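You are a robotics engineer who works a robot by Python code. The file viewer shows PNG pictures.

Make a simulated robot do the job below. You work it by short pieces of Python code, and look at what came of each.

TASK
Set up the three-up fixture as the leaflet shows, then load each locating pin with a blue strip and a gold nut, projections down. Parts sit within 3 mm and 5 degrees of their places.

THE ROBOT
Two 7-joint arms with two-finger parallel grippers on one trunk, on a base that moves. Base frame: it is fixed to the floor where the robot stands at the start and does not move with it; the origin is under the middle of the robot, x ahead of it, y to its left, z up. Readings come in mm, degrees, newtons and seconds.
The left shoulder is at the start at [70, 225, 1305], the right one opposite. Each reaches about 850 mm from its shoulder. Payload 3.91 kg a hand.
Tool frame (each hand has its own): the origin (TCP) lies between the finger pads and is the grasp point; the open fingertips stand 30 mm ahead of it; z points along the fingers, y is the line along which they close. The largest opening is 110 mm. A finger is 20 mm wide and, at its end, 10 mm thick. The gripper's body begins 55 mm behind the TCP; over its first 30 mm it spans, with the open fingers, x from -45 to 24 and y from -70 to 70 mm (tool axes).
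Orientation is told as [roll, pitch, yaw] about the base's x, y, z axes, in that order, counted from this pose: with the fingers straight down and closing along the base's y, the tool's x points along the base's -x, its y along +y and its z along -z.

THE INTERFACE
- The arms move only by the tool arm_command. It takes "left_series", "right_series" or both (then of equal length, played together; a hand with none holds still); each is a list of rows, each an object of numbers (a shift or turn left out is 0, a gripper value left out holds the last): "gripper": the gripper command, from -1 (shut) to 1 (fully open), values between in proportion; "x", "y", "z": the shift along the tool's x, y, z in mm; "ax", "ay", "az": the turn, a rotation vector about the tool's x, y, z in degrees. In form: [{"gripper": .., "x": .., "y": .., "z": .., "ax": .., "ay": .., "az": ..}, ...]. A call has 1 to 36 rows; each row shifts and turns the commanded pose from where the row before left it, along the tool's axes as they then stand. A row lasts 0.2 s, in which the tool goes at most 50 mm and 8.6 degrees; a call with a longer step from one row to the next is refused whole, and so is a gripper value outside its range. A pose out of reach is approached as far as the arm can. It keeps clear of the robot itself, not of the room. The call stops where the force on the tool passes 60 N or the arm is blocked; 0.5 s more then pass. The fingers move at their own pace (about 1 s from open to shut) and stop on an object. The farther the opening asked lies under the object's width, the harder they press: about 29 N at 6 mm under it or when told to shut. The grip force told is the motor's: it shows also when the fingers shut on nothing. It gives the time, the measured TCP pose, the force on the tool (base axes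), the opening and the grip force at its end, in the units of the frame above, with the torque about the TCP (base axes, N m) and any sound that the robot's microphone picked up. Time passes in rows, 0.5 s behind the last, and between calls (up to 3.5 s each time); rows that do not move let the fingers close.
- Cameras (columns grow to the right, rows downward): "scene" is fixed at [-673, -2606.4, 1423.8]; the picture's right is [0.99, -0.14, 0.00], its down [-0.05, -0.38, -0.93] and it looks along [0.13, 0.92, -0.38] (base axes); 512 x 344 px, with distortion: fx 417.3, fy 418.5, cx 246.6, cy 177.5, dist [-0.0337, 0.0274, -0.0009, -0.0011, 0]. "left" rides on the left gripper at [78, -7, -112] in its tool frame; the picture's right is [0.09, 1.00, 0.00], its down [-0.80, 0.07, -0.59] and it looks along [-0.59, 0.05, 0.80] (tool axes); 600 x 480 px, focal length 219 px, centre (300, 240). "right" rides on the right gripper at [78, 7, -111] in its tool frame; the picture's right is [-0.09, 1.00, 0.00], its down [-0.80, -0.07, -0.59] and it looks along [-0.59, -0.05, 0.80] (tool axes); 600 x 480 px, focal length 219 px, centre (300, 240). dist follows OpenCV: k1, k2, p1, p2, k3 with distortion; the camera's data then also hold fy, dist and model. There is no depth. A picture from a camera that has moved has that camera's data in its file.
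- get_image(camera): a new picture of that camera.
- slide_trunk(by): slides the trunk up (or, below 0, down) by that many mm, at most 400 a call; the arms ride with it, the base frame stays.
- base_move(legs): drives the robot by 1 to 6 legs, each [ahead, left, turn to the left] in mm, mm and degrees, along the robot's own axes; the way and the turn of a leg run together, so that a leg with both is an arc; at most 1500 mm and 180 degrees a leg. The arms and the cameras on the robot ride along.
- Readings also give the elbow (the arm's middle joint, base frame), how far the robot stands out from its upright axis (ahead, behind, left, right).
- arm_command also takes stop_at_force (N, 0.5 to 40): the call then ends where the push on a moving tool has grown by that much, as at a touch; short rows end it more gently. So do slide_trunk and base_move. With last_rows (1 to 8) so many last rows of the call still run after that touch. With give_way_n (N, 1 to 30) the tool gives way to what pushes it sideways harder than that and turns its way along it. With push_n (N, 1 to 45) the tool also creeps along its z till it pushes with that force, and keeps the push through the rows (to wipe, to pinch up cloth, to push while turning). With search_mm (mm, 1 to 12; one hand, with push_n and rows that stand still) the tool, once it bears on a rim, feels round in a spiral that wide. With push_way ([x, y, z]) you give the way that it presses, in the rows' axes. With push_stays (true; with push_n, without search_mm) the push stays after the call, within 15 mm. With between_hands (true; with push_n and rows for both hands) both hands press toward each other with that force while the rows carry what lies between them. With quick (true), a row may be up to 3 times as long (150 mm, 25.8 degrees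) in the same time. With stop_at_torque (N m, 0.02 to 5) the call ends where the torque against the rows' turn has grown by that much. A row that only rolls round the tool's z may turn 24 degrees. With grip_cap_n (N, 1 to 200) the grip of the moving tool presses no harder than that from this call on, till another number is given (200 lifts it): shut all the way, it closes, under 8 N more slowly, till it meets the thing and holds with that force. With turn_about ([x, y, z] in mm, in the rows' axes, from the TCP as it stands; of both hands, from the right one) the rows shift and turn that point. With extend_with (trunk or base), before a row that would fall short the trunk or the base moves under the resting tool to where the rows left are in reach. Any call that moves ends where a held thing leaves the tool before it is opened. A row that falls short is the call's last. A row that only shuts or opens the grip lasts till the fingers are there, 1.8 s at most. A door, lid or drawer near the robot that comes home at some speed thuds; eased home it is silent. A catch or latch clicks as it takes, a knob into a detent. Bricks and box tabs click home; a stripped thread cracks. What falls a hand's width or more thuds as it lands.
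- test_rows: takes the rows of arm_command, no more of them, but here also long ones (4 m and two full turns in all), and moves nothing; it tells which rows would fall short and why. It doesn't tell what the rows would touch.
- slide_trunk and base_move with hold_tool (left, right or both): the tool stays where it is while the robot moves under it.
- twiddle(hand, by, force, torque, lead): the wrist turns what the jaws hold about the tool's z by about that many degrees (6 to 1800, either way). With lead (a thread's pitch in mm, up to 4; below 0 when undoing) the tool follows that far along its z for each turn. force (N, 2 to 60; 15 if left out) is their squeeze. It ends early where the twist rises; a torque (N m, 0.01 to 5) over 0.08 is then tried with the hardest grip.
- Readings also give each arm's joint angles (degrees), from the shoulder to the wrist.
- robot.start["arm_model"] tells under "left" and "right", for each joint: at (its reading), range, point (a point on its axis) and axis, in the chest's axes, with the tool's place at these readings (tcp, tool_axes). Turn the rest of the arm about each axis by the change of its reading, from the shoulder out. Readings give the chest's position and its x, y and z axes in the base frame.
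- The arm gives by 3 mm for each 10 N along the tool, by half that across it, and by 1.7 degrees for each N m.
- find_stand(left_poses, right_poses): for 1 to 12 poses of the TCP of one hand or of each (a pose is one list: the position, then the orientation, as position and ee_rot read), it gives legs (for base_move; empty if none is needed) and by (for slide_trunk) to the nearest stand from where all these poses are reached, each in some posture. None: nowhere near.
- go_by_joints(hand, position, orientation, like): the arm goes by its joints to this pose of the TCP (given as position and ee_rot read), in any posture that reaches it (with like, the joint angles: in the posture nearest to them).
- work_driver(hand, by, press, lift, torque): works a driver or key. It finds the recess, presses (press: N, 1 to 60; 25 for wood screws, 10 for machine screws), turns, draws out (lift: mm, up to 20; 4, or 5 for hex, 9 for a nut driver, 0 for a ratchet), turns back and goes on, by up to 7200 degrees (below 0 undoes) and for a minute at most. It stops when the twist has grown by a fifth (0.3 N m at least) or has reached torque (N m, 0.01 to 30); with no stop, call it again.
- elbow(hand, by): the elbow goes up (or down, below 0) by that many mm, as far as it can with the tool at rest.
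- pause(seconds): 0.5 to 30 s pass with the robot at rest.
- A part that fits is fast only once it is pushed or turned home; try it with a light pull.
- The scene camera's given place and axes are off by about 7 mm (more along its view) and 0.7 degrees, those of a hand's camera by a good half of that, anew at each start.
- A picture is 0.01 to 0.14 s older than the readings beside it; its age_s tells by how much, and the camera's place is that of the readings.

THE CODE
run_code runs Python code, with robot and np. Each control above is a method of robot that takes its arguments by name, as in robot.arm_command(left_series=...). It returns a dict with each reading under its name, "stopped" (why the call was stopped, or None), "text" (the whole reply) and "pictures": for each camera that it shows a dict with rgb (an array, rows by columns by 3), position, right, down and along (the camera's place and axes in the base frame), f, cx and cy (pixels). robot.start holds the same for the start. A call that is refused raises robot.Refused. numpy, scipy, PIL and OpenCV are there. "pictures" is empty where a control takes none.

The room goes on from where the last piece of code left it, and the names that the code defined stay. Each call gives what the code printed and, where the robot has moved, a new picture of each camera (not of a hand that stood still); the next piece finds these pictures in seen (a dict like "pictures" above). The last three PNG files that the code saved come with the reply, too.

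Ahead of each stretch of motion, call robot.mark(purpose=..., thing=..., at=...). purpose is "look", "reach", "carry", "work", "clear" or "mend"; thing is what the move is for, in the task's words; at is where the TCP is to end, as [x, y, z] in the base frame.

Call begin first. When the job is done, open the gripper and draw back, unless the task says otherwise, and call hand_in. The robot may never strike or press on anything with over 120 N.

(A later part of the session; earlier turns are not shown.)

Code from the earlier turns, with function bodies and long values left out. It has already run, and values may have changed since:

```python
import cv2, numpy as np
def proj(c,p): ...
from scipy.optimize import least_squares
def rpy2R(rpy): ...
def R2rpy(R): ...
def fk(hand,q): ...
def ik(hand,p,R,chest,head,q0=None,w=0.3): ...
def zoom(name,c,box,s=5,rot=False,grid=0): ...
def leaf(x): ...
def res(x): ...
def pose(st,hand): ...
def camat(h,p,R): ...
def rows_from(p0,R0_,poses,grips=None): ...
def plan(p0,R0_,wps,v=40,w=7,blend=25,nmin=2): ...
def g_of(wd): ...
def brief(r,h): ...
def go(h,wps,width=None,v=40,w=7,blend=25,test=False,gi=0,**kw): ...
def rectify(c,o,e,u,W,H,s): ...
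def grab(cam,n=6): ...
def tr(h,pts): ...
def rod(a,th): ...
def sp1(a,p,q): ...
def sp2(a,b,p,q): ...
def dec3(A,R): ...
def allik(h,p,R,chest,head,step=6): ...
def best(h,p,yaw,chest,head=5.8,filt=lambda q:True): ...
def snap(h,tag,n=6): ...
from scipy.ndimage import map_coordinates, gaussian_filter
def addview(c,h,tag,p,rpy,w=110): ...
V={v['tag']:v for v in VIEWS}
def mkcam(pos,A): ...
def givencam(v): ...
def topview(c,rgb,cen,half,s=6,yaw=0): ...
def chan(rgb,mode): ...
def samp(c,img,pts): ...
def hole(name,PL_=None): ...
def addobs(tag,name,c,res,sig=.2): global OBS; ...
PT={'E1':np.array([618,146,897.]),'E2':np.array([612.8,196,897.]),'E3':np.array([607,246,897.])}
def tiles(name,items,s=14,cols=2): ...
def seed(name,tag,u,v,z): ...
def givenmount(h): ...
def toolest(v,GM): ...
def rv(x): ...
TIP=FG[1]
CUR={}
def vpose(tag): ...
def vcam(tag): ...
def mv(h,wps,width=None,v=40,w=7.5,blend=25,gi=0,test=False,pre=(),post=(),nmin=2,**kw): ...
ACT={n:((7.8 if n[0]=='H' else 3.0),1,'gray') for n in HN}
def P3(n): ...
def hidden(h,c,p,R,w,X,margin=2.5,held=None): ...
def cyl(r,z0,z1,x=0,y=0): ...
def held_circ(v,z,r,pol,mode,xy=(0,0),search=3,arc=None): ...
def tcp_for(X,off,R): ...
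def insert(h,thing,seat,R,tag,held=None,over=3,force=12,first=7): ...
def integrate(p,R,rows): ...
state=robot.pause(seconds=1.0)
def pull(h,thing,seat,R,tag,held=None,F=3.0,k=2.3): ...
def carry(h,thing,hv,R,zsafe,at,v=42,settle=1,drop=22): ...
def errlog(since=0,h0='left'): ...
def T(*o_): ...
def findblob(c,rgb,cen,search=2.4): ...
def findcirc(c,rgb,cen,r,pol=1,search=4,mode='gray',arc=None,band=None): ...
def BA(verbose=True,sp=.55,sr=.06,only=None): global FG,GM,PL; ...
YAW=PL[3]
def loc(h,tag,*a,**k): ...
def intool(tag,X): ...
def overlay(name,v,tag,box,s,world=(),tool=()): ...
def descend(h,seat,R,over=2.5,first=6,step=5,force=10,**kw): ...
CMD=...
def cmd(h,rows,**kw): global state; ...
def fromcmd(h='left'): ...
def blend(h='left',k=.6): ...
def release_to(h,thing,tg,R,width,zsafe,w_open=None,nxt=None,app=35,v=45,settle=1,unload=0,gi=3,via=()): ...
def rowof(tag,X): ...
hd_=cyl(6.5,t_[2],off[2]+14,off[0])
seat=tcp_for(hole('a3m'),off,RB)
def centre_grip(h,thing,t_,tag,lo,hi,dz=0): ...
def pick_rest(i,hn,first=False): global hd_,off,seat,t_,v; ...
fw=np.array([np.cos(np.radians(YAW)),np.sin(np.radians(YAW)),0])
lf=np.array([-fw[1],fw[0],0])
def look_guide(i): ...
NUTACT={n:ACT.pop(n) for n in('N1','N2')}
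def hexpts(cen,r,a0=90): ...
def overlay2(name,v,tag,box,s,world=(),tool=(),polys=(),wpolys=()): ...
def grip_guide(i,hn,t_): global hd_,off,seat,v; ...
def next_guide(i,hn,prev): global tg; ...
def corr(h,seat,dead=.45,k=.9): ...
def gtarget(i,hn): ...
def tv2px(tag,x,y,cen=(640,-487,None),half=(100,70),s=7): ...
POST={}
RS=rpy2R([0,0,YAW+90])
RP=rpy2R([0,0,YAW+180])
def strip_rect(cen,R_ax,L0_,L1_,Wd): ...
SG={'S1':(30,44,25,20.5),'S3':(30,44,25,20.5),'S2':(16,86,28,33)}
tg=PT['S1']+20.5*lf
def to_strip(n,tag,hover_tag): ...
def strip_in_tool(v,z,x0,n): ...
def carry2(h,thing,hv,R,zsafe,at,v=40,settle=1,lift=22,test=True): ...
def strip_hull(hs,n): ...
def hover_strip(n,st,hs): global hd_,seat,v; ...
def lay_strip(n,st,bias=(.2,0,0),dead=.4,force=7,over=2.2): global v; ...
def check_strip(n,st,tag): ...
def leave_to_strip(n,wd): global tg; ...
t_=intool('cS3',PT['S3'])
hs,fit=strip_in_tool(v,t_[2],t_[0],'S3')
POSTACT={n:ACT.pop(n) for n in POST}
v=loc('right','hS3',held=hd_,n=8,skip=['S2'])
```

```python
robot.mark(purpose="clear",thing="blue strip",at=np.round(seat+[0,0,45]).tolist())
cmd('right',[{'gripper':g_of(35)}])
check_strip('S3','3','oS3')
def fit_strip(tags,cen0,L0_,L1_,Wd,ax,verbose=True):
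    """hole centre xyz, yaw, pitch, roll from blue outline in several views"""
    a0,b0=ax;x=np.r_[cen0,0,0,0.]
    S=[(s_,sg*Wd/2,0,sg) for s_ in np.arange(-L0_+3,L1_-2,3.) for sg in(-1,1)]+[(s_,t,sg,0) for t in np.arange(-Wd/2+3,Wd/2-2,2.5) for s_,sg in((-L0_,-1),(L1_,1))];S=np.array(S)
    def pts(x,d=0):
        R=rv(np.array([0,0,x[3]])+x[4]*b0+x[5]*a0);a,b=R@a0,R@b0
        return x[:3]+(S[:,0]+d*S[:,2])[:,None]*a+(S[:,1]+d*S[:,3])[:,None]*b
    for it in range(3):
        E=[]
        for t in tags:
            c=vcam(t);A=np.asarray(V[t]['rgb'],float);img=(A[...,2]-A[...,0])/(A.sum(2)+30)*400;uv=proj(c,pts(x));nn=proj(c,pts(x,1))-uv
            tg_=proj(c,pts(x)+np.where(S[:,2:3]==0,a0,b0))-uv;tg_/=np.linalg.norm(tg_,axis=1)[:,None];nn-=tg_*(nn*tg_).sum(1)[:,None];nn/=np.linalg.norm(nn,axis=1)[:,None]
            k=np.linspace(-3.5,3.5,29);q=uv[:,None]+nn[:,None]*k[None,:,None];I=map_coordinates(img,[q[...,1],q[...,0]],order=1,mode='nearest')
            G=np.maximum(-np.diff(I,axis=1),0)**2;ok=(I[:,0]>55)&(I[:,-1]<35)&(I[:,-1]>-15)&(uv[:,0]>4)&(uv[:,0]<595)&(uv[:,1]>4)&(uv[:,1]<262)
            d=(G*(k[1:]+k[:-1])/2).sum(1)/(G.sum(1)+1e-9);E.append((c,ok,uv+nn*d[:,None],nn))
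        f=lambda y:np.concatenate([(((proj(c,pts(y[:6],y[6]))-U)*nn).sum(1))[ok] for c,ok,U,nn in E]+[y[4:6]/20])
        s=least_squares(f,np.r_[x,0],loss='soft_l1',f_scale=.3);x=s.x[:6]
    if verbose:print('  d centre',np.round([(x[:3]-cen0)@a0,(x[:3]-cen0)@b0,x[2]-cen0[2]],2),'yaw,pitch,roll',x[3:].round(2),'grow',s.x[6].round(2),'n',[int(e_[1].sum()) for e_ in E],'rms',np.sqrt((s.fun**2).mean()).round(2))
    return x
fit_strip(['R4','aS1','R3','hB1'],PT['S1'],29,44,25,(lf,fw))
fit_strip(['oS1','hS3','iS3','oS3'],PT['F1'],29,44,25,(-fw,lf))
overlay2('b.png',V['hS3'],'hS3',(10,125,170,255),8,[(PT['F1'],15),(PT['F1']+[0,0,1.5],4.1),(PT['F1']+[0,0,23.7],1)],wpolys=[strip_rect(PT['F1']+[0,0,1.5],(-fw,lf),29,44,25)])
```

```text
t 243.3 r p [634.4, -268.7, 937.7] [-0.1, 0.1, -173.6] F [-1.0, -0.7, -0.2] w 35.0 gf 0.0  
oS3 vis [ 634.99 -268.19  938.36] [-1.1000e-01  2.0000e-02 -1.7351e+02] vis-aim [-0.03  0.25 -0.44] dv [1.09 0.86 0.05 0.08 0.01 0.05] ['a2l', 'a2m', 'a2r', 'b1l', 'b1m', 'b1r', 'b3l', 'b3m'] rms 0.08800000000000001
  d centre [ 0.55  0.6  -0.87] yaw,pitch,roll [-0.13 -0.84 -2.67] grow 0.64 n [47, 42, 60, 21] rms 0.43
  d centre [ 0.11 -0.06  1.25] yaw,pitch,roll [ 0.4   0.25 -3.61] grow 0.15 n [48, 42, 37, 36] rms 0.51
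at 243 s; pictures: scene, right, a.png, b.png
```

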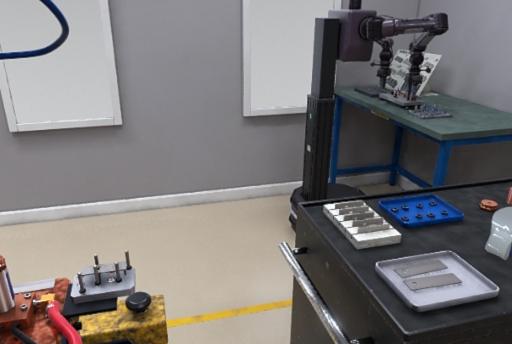

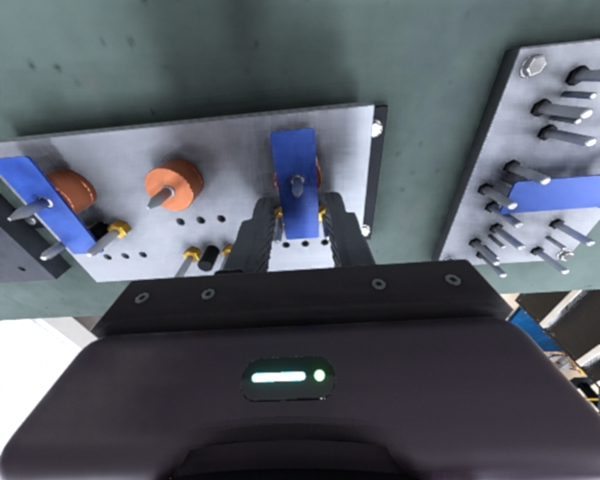

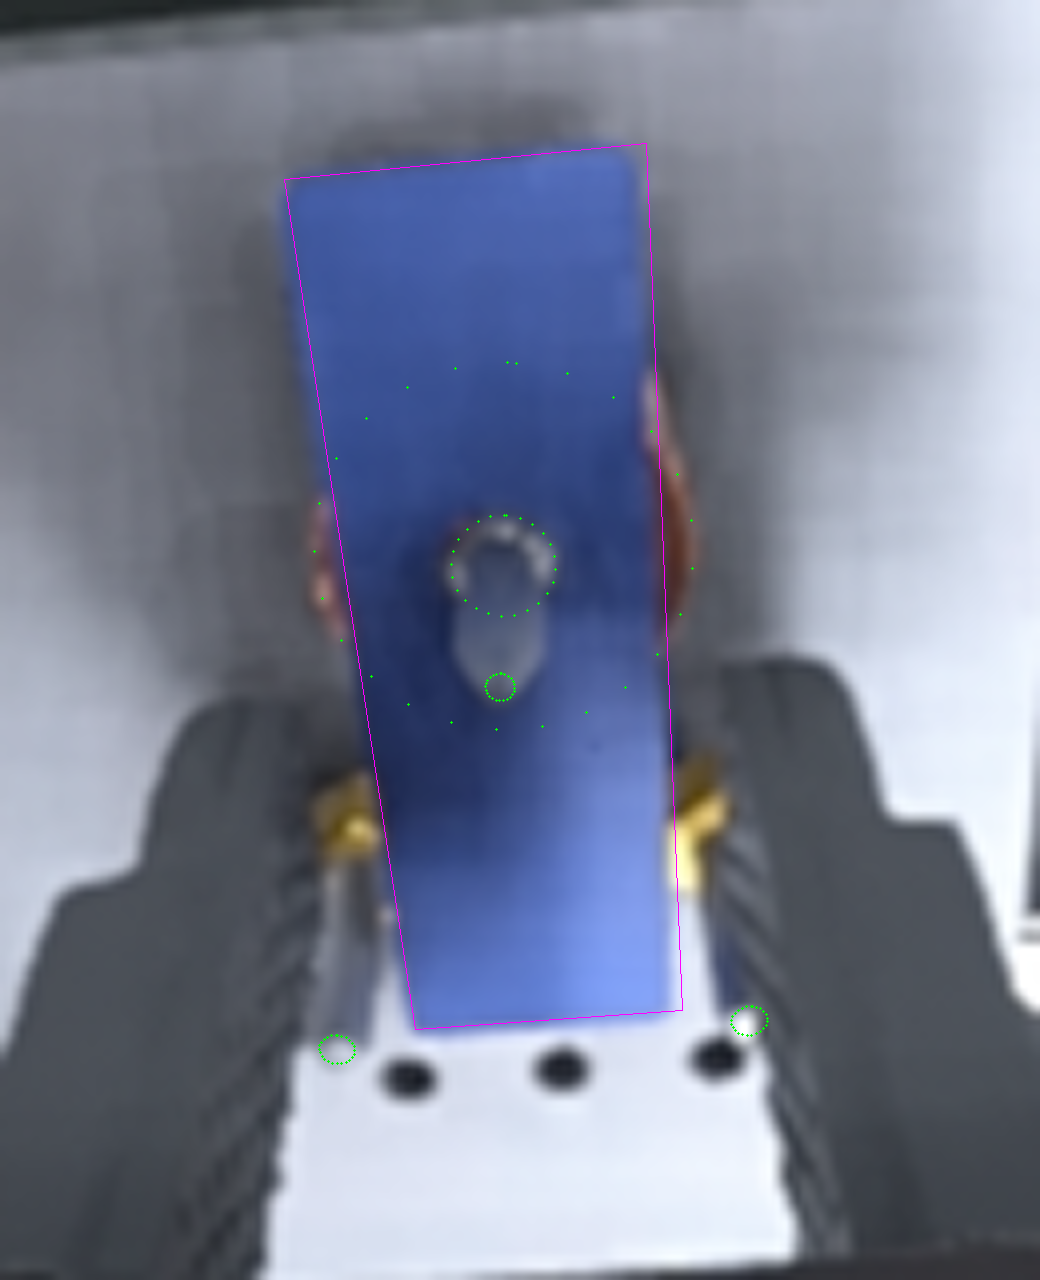

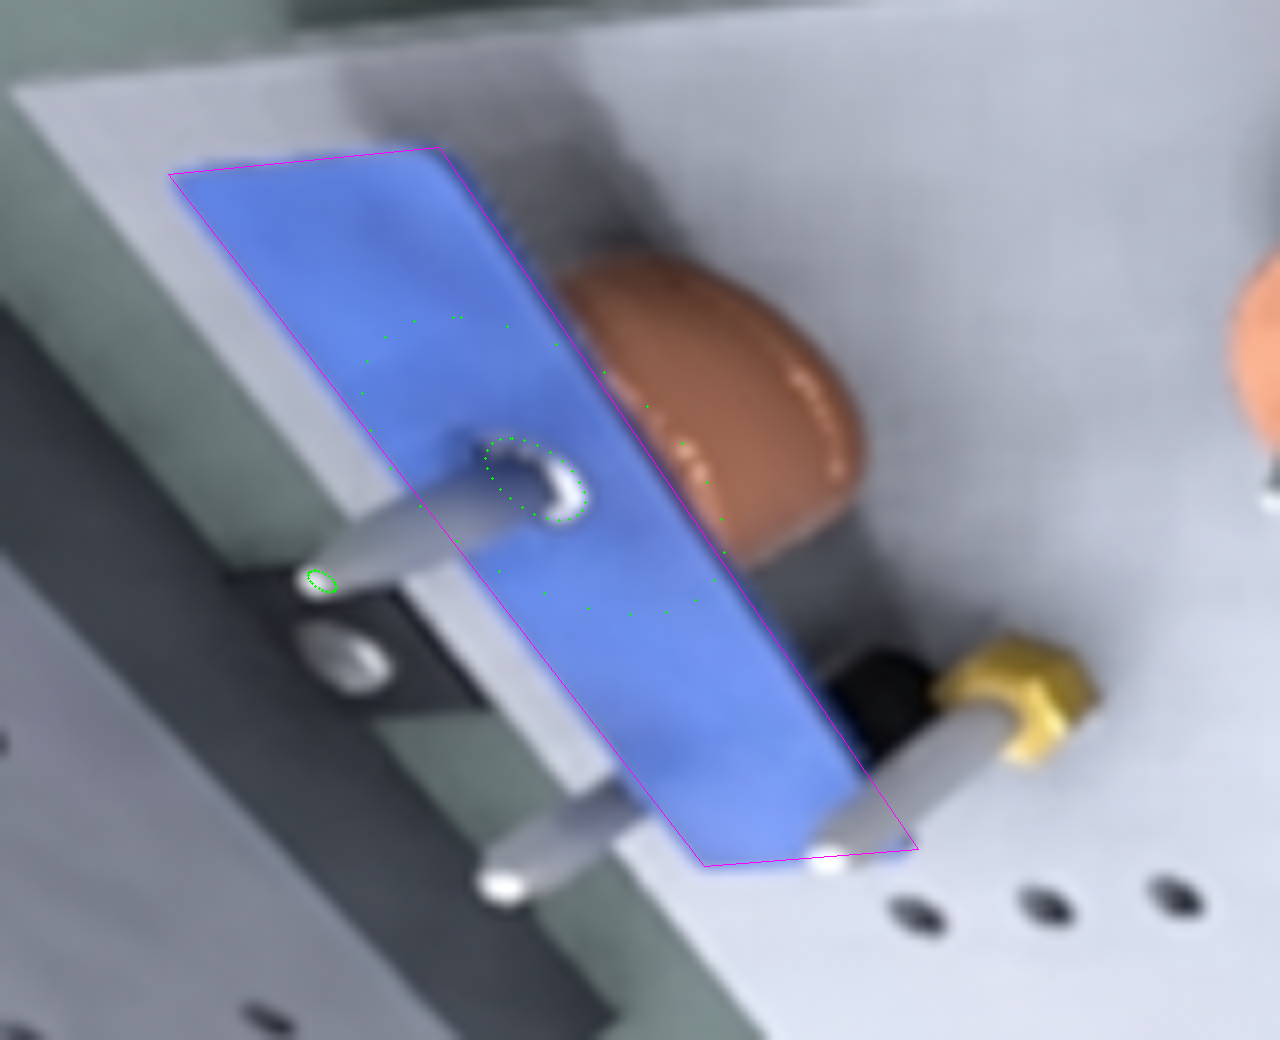

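```python
ACT.update(POSTACT);SG['S2']=(15.5,86,28,33)
leave_to_strip('S2',39)
t_=to_strip('S2','gS2','aS2')
```

```text
t 248.0 r p [642.2, -487.9, 933.4] [0.2, 0.0, 96.4] F [0.2, -0.4, -0.6] w 39.1 gf 0.1  
aS2 vis [ 642.08 -488.11  932.42] [ 0.25 -0.   96.37] vis-aim [ 1.33 -1.55  0.15] dv [ 0.57 -0.86 -0.75 -0.01  0.01 -0.02] ['S2', 's1b', 's1c', 's1d', 's2b', 's2c', 's2d', 's3d', 's3b'] rms 0.31000000000000005
[31.61239123  0.89700263 44.50922749]
   corr [-1.3   1.25] -> [-0.98  0.94]
t 249.5 r p [640.1, -485.4, 910.2] [-0.2, 0.0, 96.4] F [0.8, -0.1, -0.6] w 39.1 gf 0.1  
gS2 vis [ 639.42 -485.79  910.16] [-2.10e-01  4.00e-02  9.64e+01] vis-aim [-0.68 -0.39 -0.04] dv [ 0.5  -0.56 -0.27  0.02 -0.06 -0.  ] ['S2', 's1b', 's1d', 's2b', 's2c', 's2d', 's3d', 's3b'] rms 0.286
[34.19392419 -1.19339249 22.28087903] (array([34.10571633, -1.01588032, 22.28087903]), np.float64(4.299380168809988), 0.060704424441889594, 116.14267053204674)
at 250 s; pictures: scene, right, a.png
```

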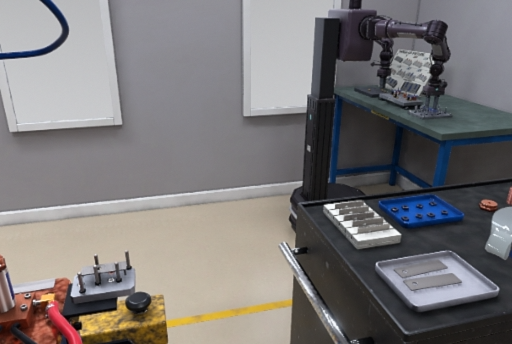

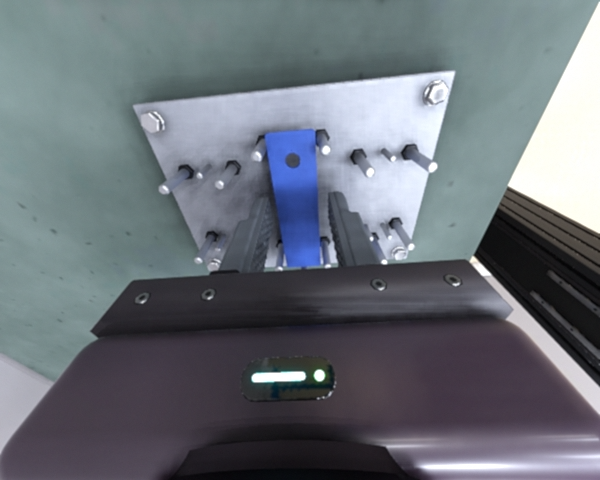

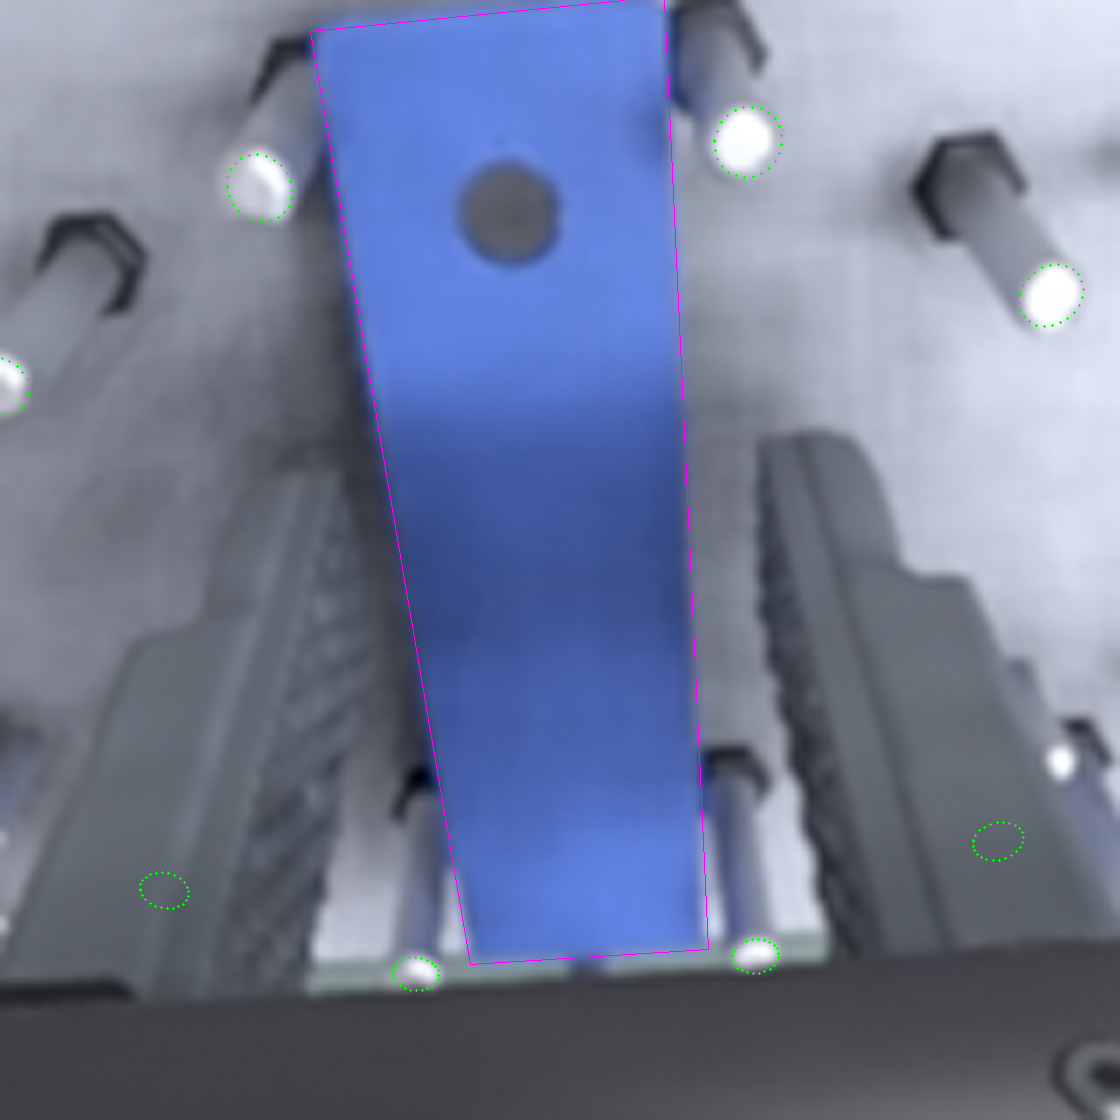

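```python
ACT.pop('S2')
v=centre_grip('right','blue strip',t_,'cS2',23,29.5);t_=intool('cS2',PT['S2']);print(t_)
hs,fit=strip_in_tool(v,t_[2],t_[0],'S2')
assert 31<hs[0]<37 and hs[2]<24.5
for n in POST:ACT.pop(n)
h2=hover_strip('S2','2',hs)
```

```text
t 250.4 r p [640.9, -487.4, 911.7] [-0.2, 0.0, 96.4] F [-0.3, 0.3, 0.3] w 26.9 gf 29.2  
cS2 vis [ 641.29 -486.17  910.48] [-2.600e-01  7.000e-02  9.639e+01] vis-aim [ 1.87 -0.39  0.32] dv [ 0.81  0.1  -0.51 -0.   -0.06 -0.01] ['s1b', 's1d', 's2b', 's2d', 's3d', 's3b'] rms 0.35400000000000004
[33.59001667  0.63541804 22.60627105]
   strip hole (array([ 3.356e+01, -3.000e-02,  2.261e+01]), array([4.1500e+00, 3.0000e-02, 1.0209e+02])) edges {-1: (np.float64(0.21), np.float64(-14.25)), 1: (np.float64(0.24), np.float64(13.92))}
seat [ 613.41862865 -185.93983352  938.1520721 ]
t 255.5 r p [613.7, -189.4, 968.8] [-0.1, -0.1, -173.7] F [0.0, -1.1, -1.5] w 26.9 gf 28.8  
hS2 vis [ 614.46 -188.7   968.47] [-6.0000e-02 -1.7000e-01 -1.7361e+02] vis-aim [ 1.04 -2.76  2.32] dv [ 0.65  0.42 -0.67 -0.03 -0.01  0.04] ['b1l', 'b1m', 'b3l', 'b3m', 'b3r', 'RP1'] rms 0.094
[ 1.03890785 -2.7620951  30.31886052]
   strip hole (array([33.58, -0.08, 22.61]), array([4.130e+00, 7.000e-02, 9.578e+01])) edges {-1: (np.float64(-1.81), np.float64(-13.88)), 1: (np.float64(1.3), np.float64(13.43))}
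at 255 s; pictures: scene, right, a.png
```

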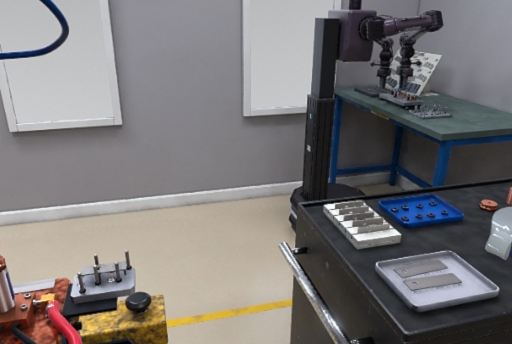

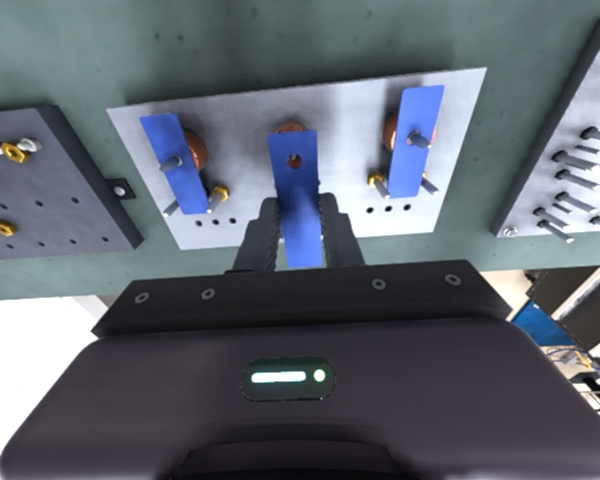

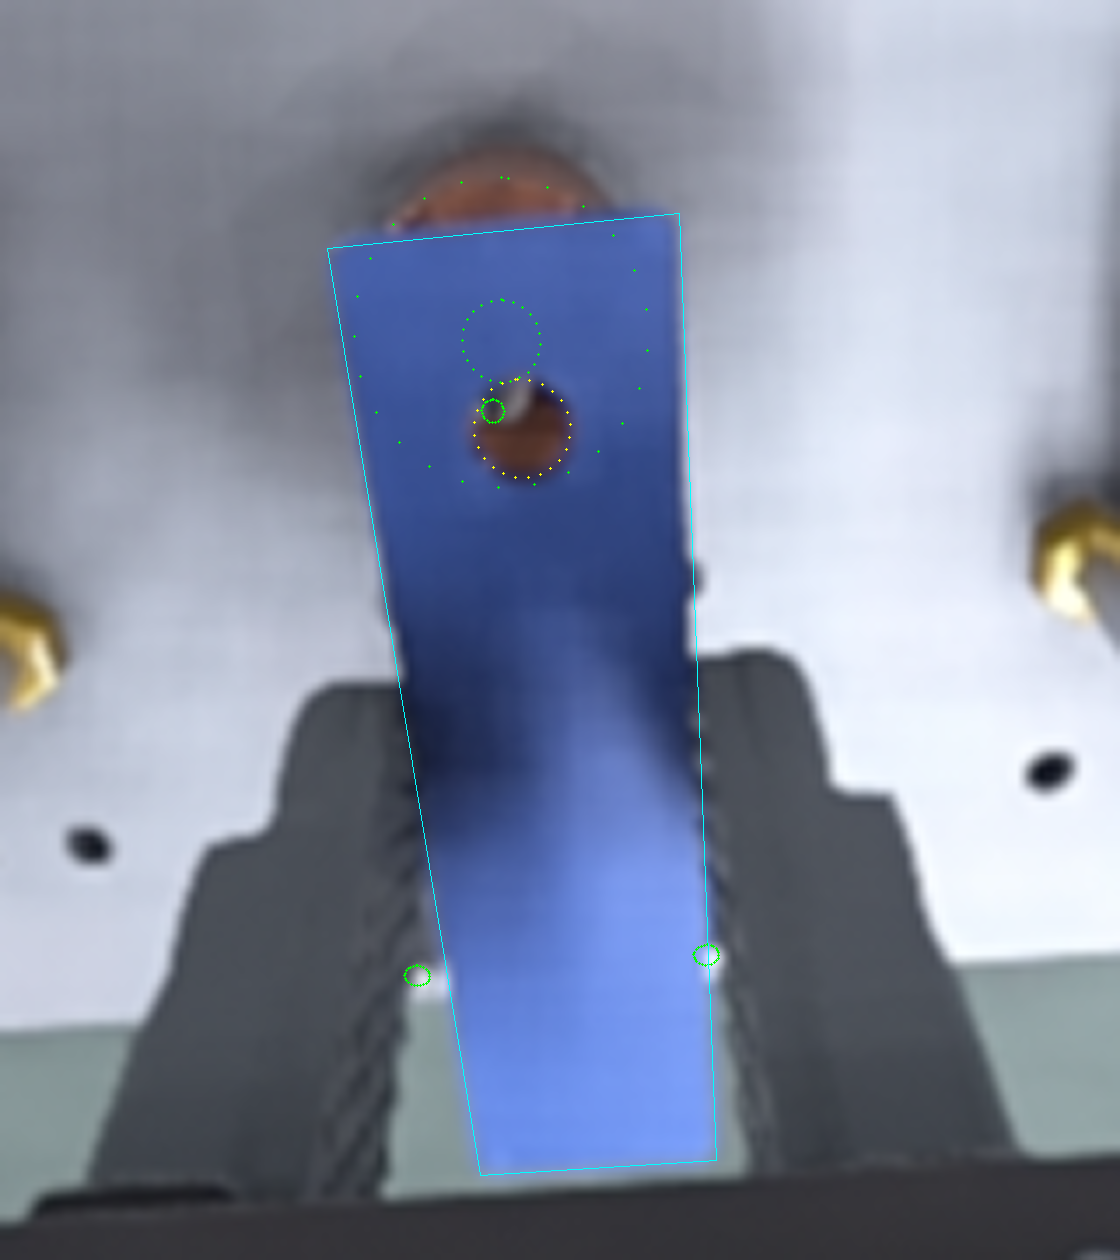

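```python
import inspect
robot.mark(purpose="carry",thing="blue strip",at=np.round(seat).tolist())
corr('right',seat,.6)
p,R=CUR['right']
r=cmd('right',rows_from(p,R,[(np.r_[(p[:2]+seat[:2])/2,p[2]-1.5],RP),(np.r_[seat[:2],p[2]-3],RP)])+[{}])
v=loc('right','hS2b',held=hd_);print(CUR['right'][0]-seat,R2rpy(CUR['right'][1]))
strip_in_tool(v,hs[2],hs[0],'S2')
overlay2('a.png',v,'hS2b',(220,100,380,280),7,[(PT['F2']+[0,0,23.7],1),(PT['F2'],15)]+[(hole('b2'+k)+[0,0,37],1.5) for k in'lr'],[],[strip_rect(hs,(np.array([-1.,0,0]),np.array([0,1.,0])),*SG['S2'][:3])])
```

```text
corr [-1.04  2.76] -> [-0.74  1.98]
t 256.2 r p [613.3, -185.8, 963.5] [-0.1, -0.2, -173.7] F [-0.4, 0.4, -0.1] w 26.9 gf 28.8  
hS2b vis [ 613.42 -186.06  963.85] [-1.0000e-02 -2.0000e-01 -1.7365e+02] vis-aim [-0.74  1.86 -4.62] dv [ 0.35  0.21 -0.62 -0.05 -0.01  0.03] ['b1l', 'b1m', 'b3l', 'b3m', 'b3r', 'RP1'] rms 0.10400000000000001
[ 4.85189433e-03 -1.22906775e-01  2.56944714e+01] [-1.04747361e-02 -2.04640053e-01 -1.73650854e+02]
   strip hole (array([33.58, -0.06, 22.61]), array([4.100e+00, 4.000e-02, 9.652e+01])) edges {-1: (np.float64(-1.78), np.float64(-13.91)), 1: (np.float64(0.93), np.float64(13.52))}
at 256 s; pictures: scene, right, a.png
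```

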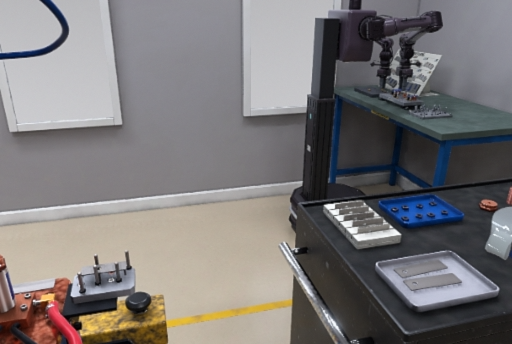

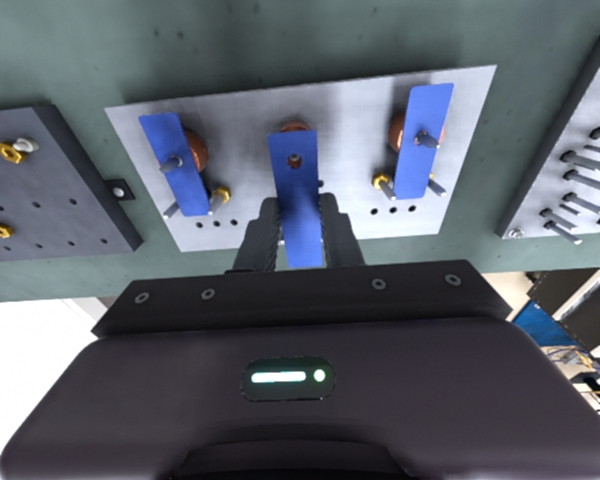

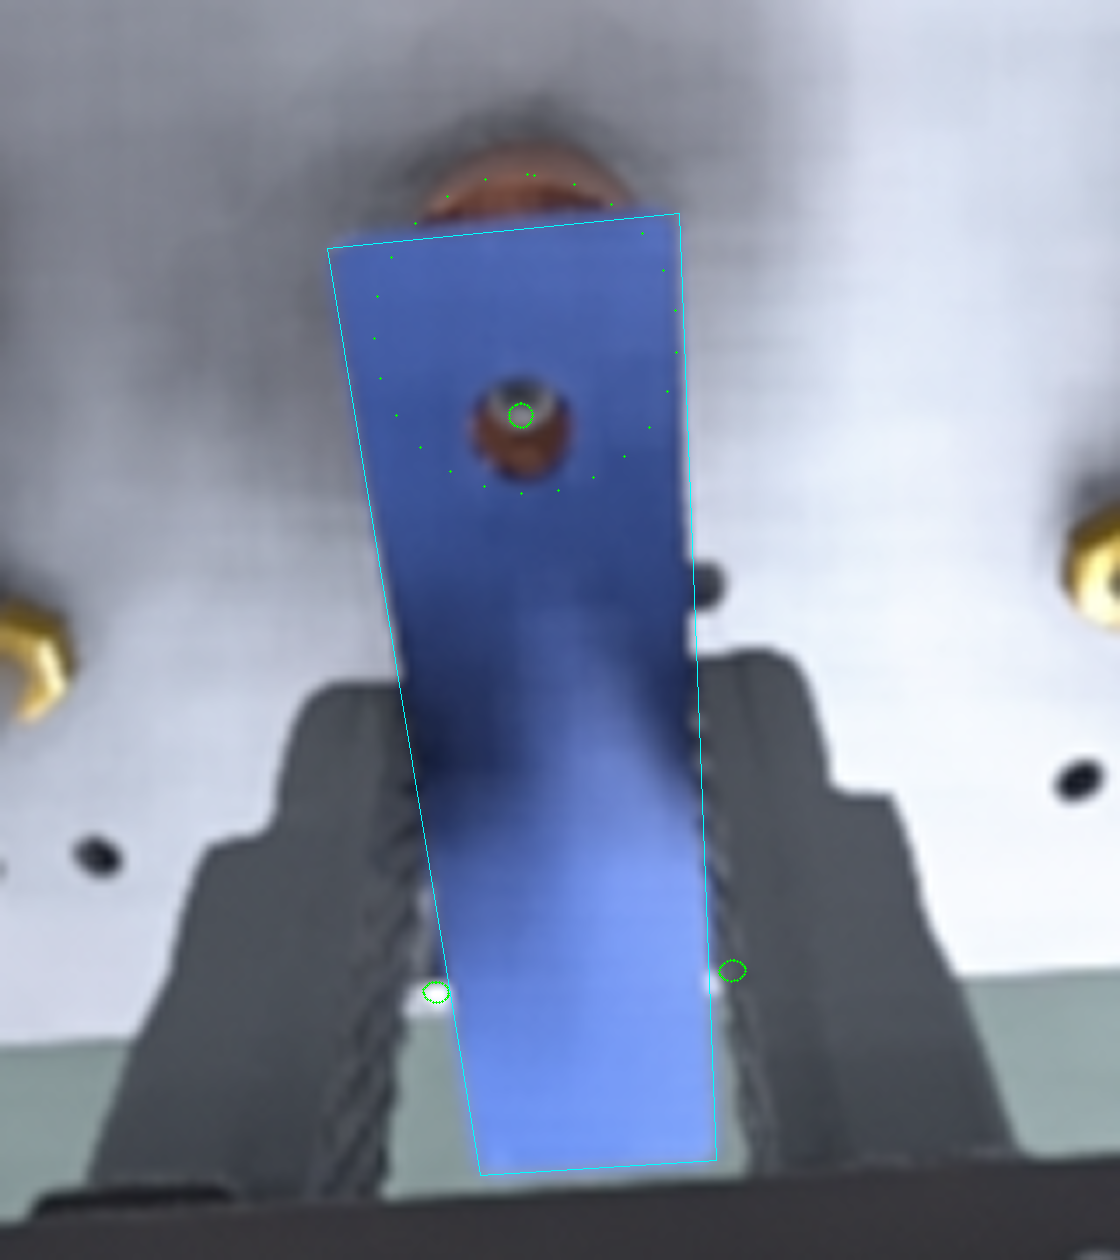

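```python
d=lay_strip('S2','2',bias=np.array([0,0,0.]),dead=.4)
```

```text
corr [-0.    0.12] -> [-0.  0.]
t 258.4 r p [612.1, -183.8, 940.6] [0.2, 0.2, -173.1] F [1.2, 0.0, 0.2] w 26.9 gf 28.6 >> stopped in row 7 (right hand): the force on the tool changed by as much as was asked; the commanded pose now lies on the row's line, as far along as the tool got
iS2 vis [ 612.57 -184.3   940.03] [   0.24    0.21 -173.12] vis-aim [ 0.47 -0.5  -0.57] dv [ 1.12  0.11 -0.3  -0.03 -0.02  0.03] ['b1l', 'b1m', 'b3l', 'b3m', 'b3r', 'RP1', 'RG1'] rms 0.084
   vis-seat [-0.85  1.64  1.88]
   strip hole (array([33.02,  0.21, 22.61]), array([ 4.74,  0.14, 18.28])) edges {-1: (np.float64(-0.38), np.float64(-14.18)), 1: (np.float64(-0.16), np.float64(13.78))}
at 259 s; pictures: scene, right, a.png
```

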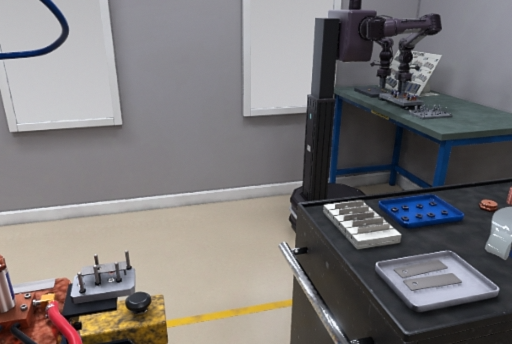

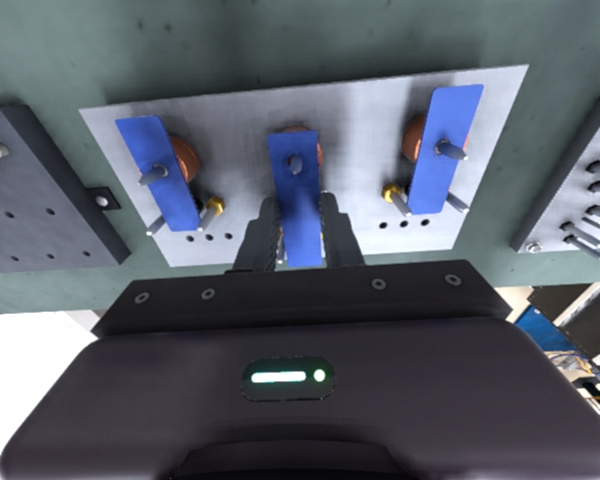

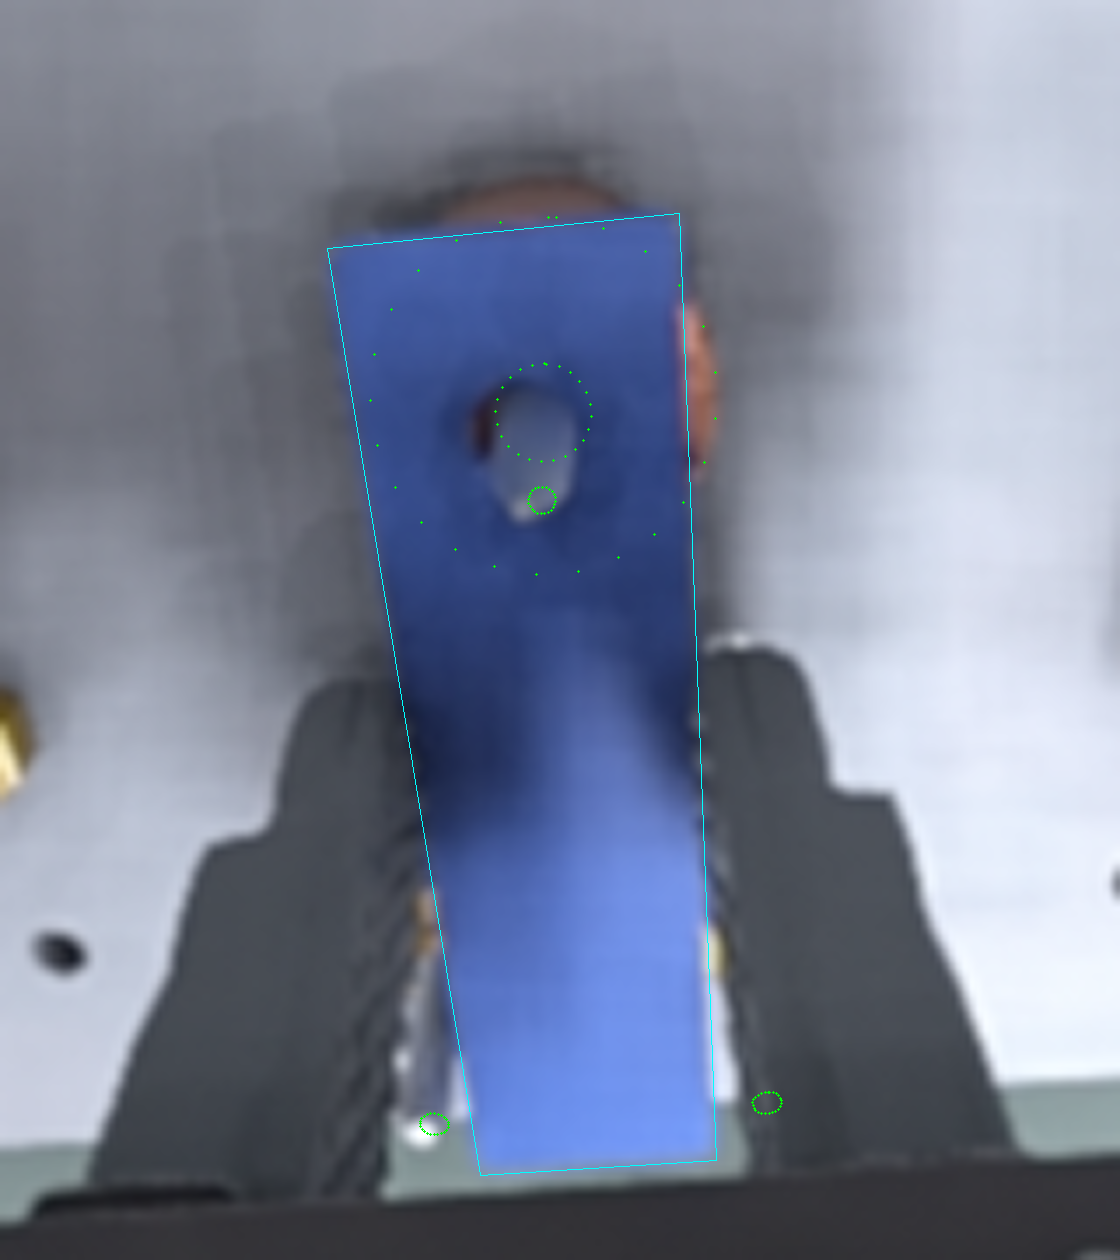

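```python
robot.mark(purpose="clear",thing="blue strip",at=np.round(CUR['right'][0]).tolist())
r=cmd('right',[{'gripper':g_of(38)}])
check_strip('S2','2','oS2')
```

```text
t 259.3 r p [611.7, -182.8, 942.2] [0.2, 0.1, -173.1] F [0.8, 1.0, -0.3] w 37.8 gf 0.1  
oS2 vis [ 612.42 -183.66  940.52] [   0.29    0.18 -173.12] vis-aim [-0.15  0.64  0.49] dv [ 1.55  0.21 -0.78 -0.07 -0.04 -0.03] ['b1l', 'b1m', 'b3m', 'b3r', 'RP1', 'RG1'] rms 0.11599999999999999
at 259 s; pictures: scene, right, a.png
```

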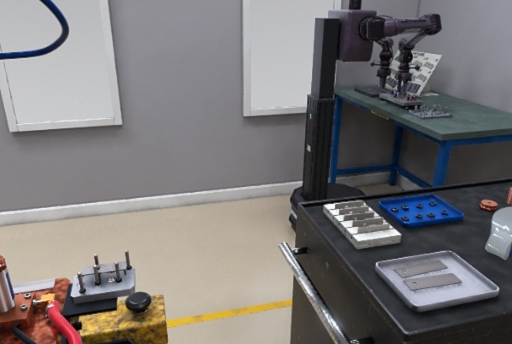

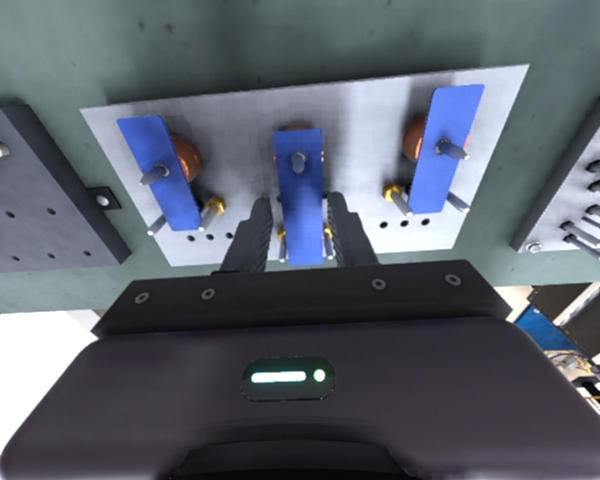

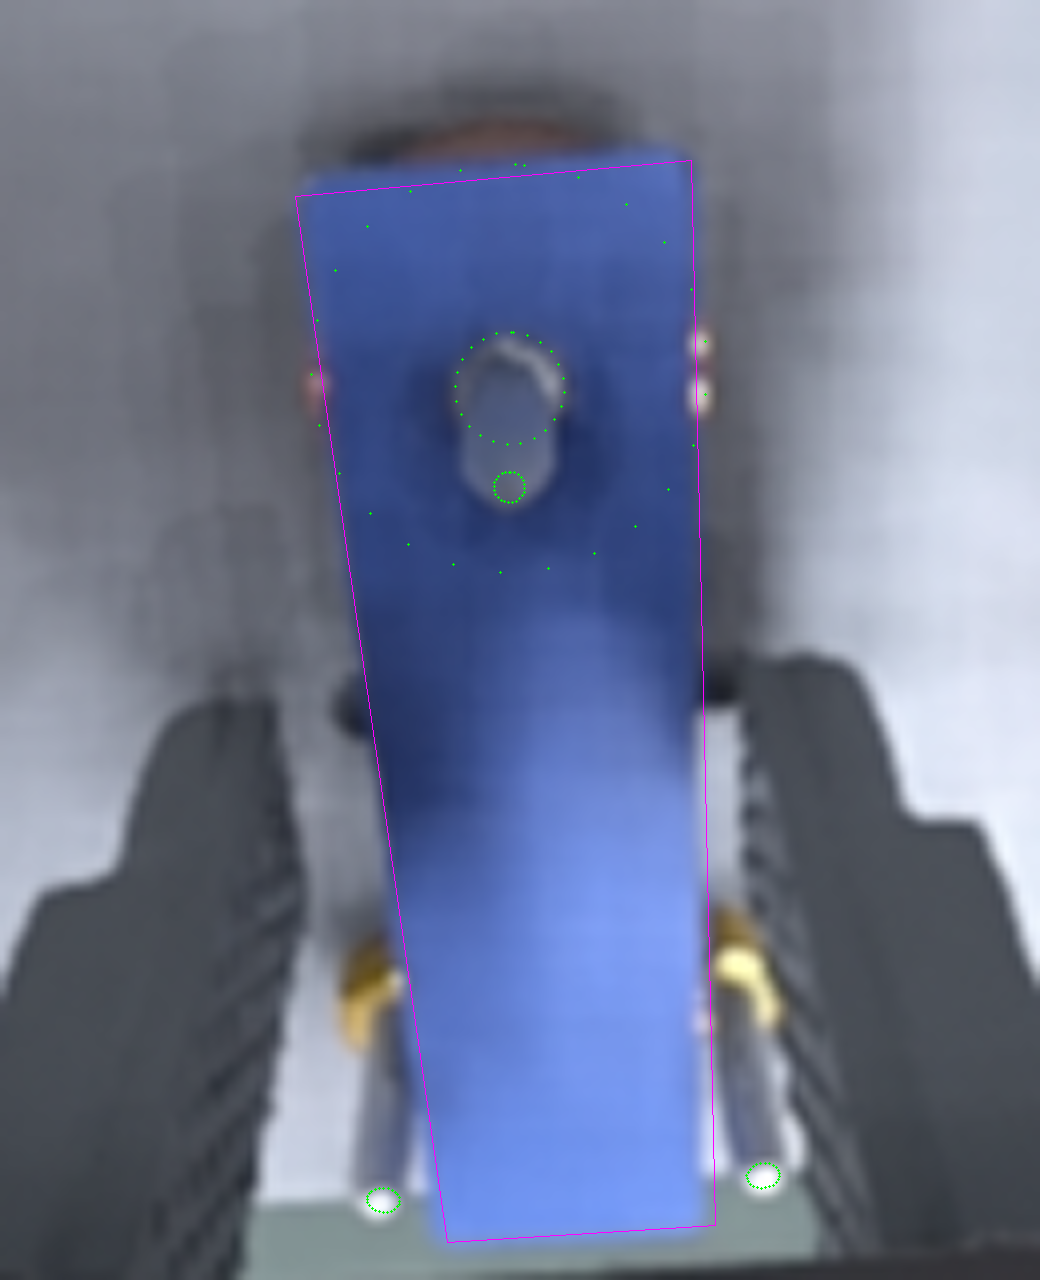

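```python
p,R=CUR['right'];park=np.array([590,-500,1020.])
robot.mark(purpose="clear",thing="blue strip",at=park.tolist())
ps=[(p+[0,0,5],R),(p+[0,0,20],R)]+plan(p+[0,0,20],R,[(np.r_[p[:2],1005],R),(park,RP)],45,7.5,22)
rows=rows_from(p,R,ps)+[{}]
t=robot.test_rows(right_series=rows)['text'];print(len(rows),t)
if 'every row' in t:
    r=cmd('right',rows);CUR['right']=CMD['right']
print(CUR['left'][0],CMD['left'][0],PT['N3'],PT['N2'],PT['N1'])
print(NUTACT)
```

```text
13 every row is in reach
t 263.0 r p [587.5, -502.0, 1017.0] [-0.2, 0.1, -173.7] F [-0.2, 0.3, 0.1] w 37.8 gf 0.0  
[627.70943385 109.5192953  919.0818308 ] [630.1        108.         919.27338933] [629.1 107.7 886.8] [629.61415768  61.05312229 880.54031372] [547.3321474  133.08260204 880.51178588]
{'N1': (3.1, 1, 'red'), 'N2': (3.1, 1, 'red')}
at 263 s; pictures: scene, right
```

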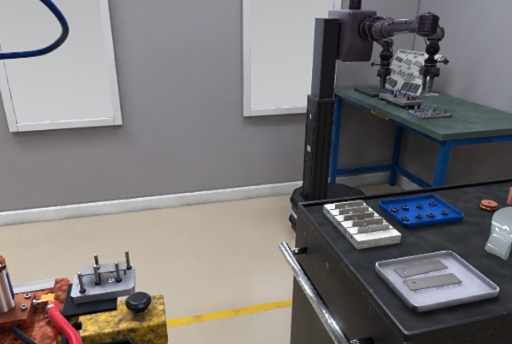

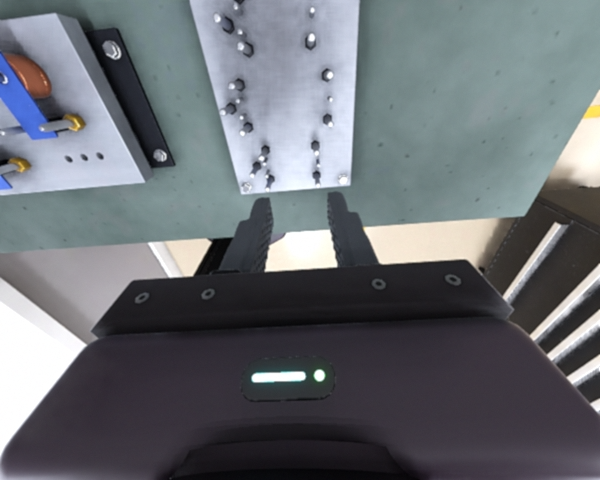

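```python
v=loc('left','gN3b',n=8)
print(intool('gN3b',PT['N3']),intool('gN3b',PT['N2']),intool('gN3b',PT['N1']))
overlay2('a.png',v,'gN3b',(240,140,360,260),8,[(PT['N3'],3.2)],wpolys=[hexpts(PT['N3'],8.66,YAW)])
from PIL import Image
Image.fromarray(v['rgb'].astype(np.uint8)).resize((1200,960),Image.BICUBIC).save('b.png')
```

```text
gN3b vis [628.05 109.67 918.57] [ -0.25  -0.28 -53.45] vis-aim [ 0.34  0.15 -0.52] dv [ 0.11 -0.57  0.14  0.01 -0.    0.02] ['RH1', 'RH2', 'RP1', 'RP2', 'RP3', 'RB1', 'RG1', 'RG2', 'RG3'] rms 0.146
[-2.05146706 -0.19127527 31.77675191] [-39.7994944  -27.52995152  38.33894995] [ 67.06467155 -50.73498738  37.94865532]
at 263 s; pictures: a.png, b.png
```

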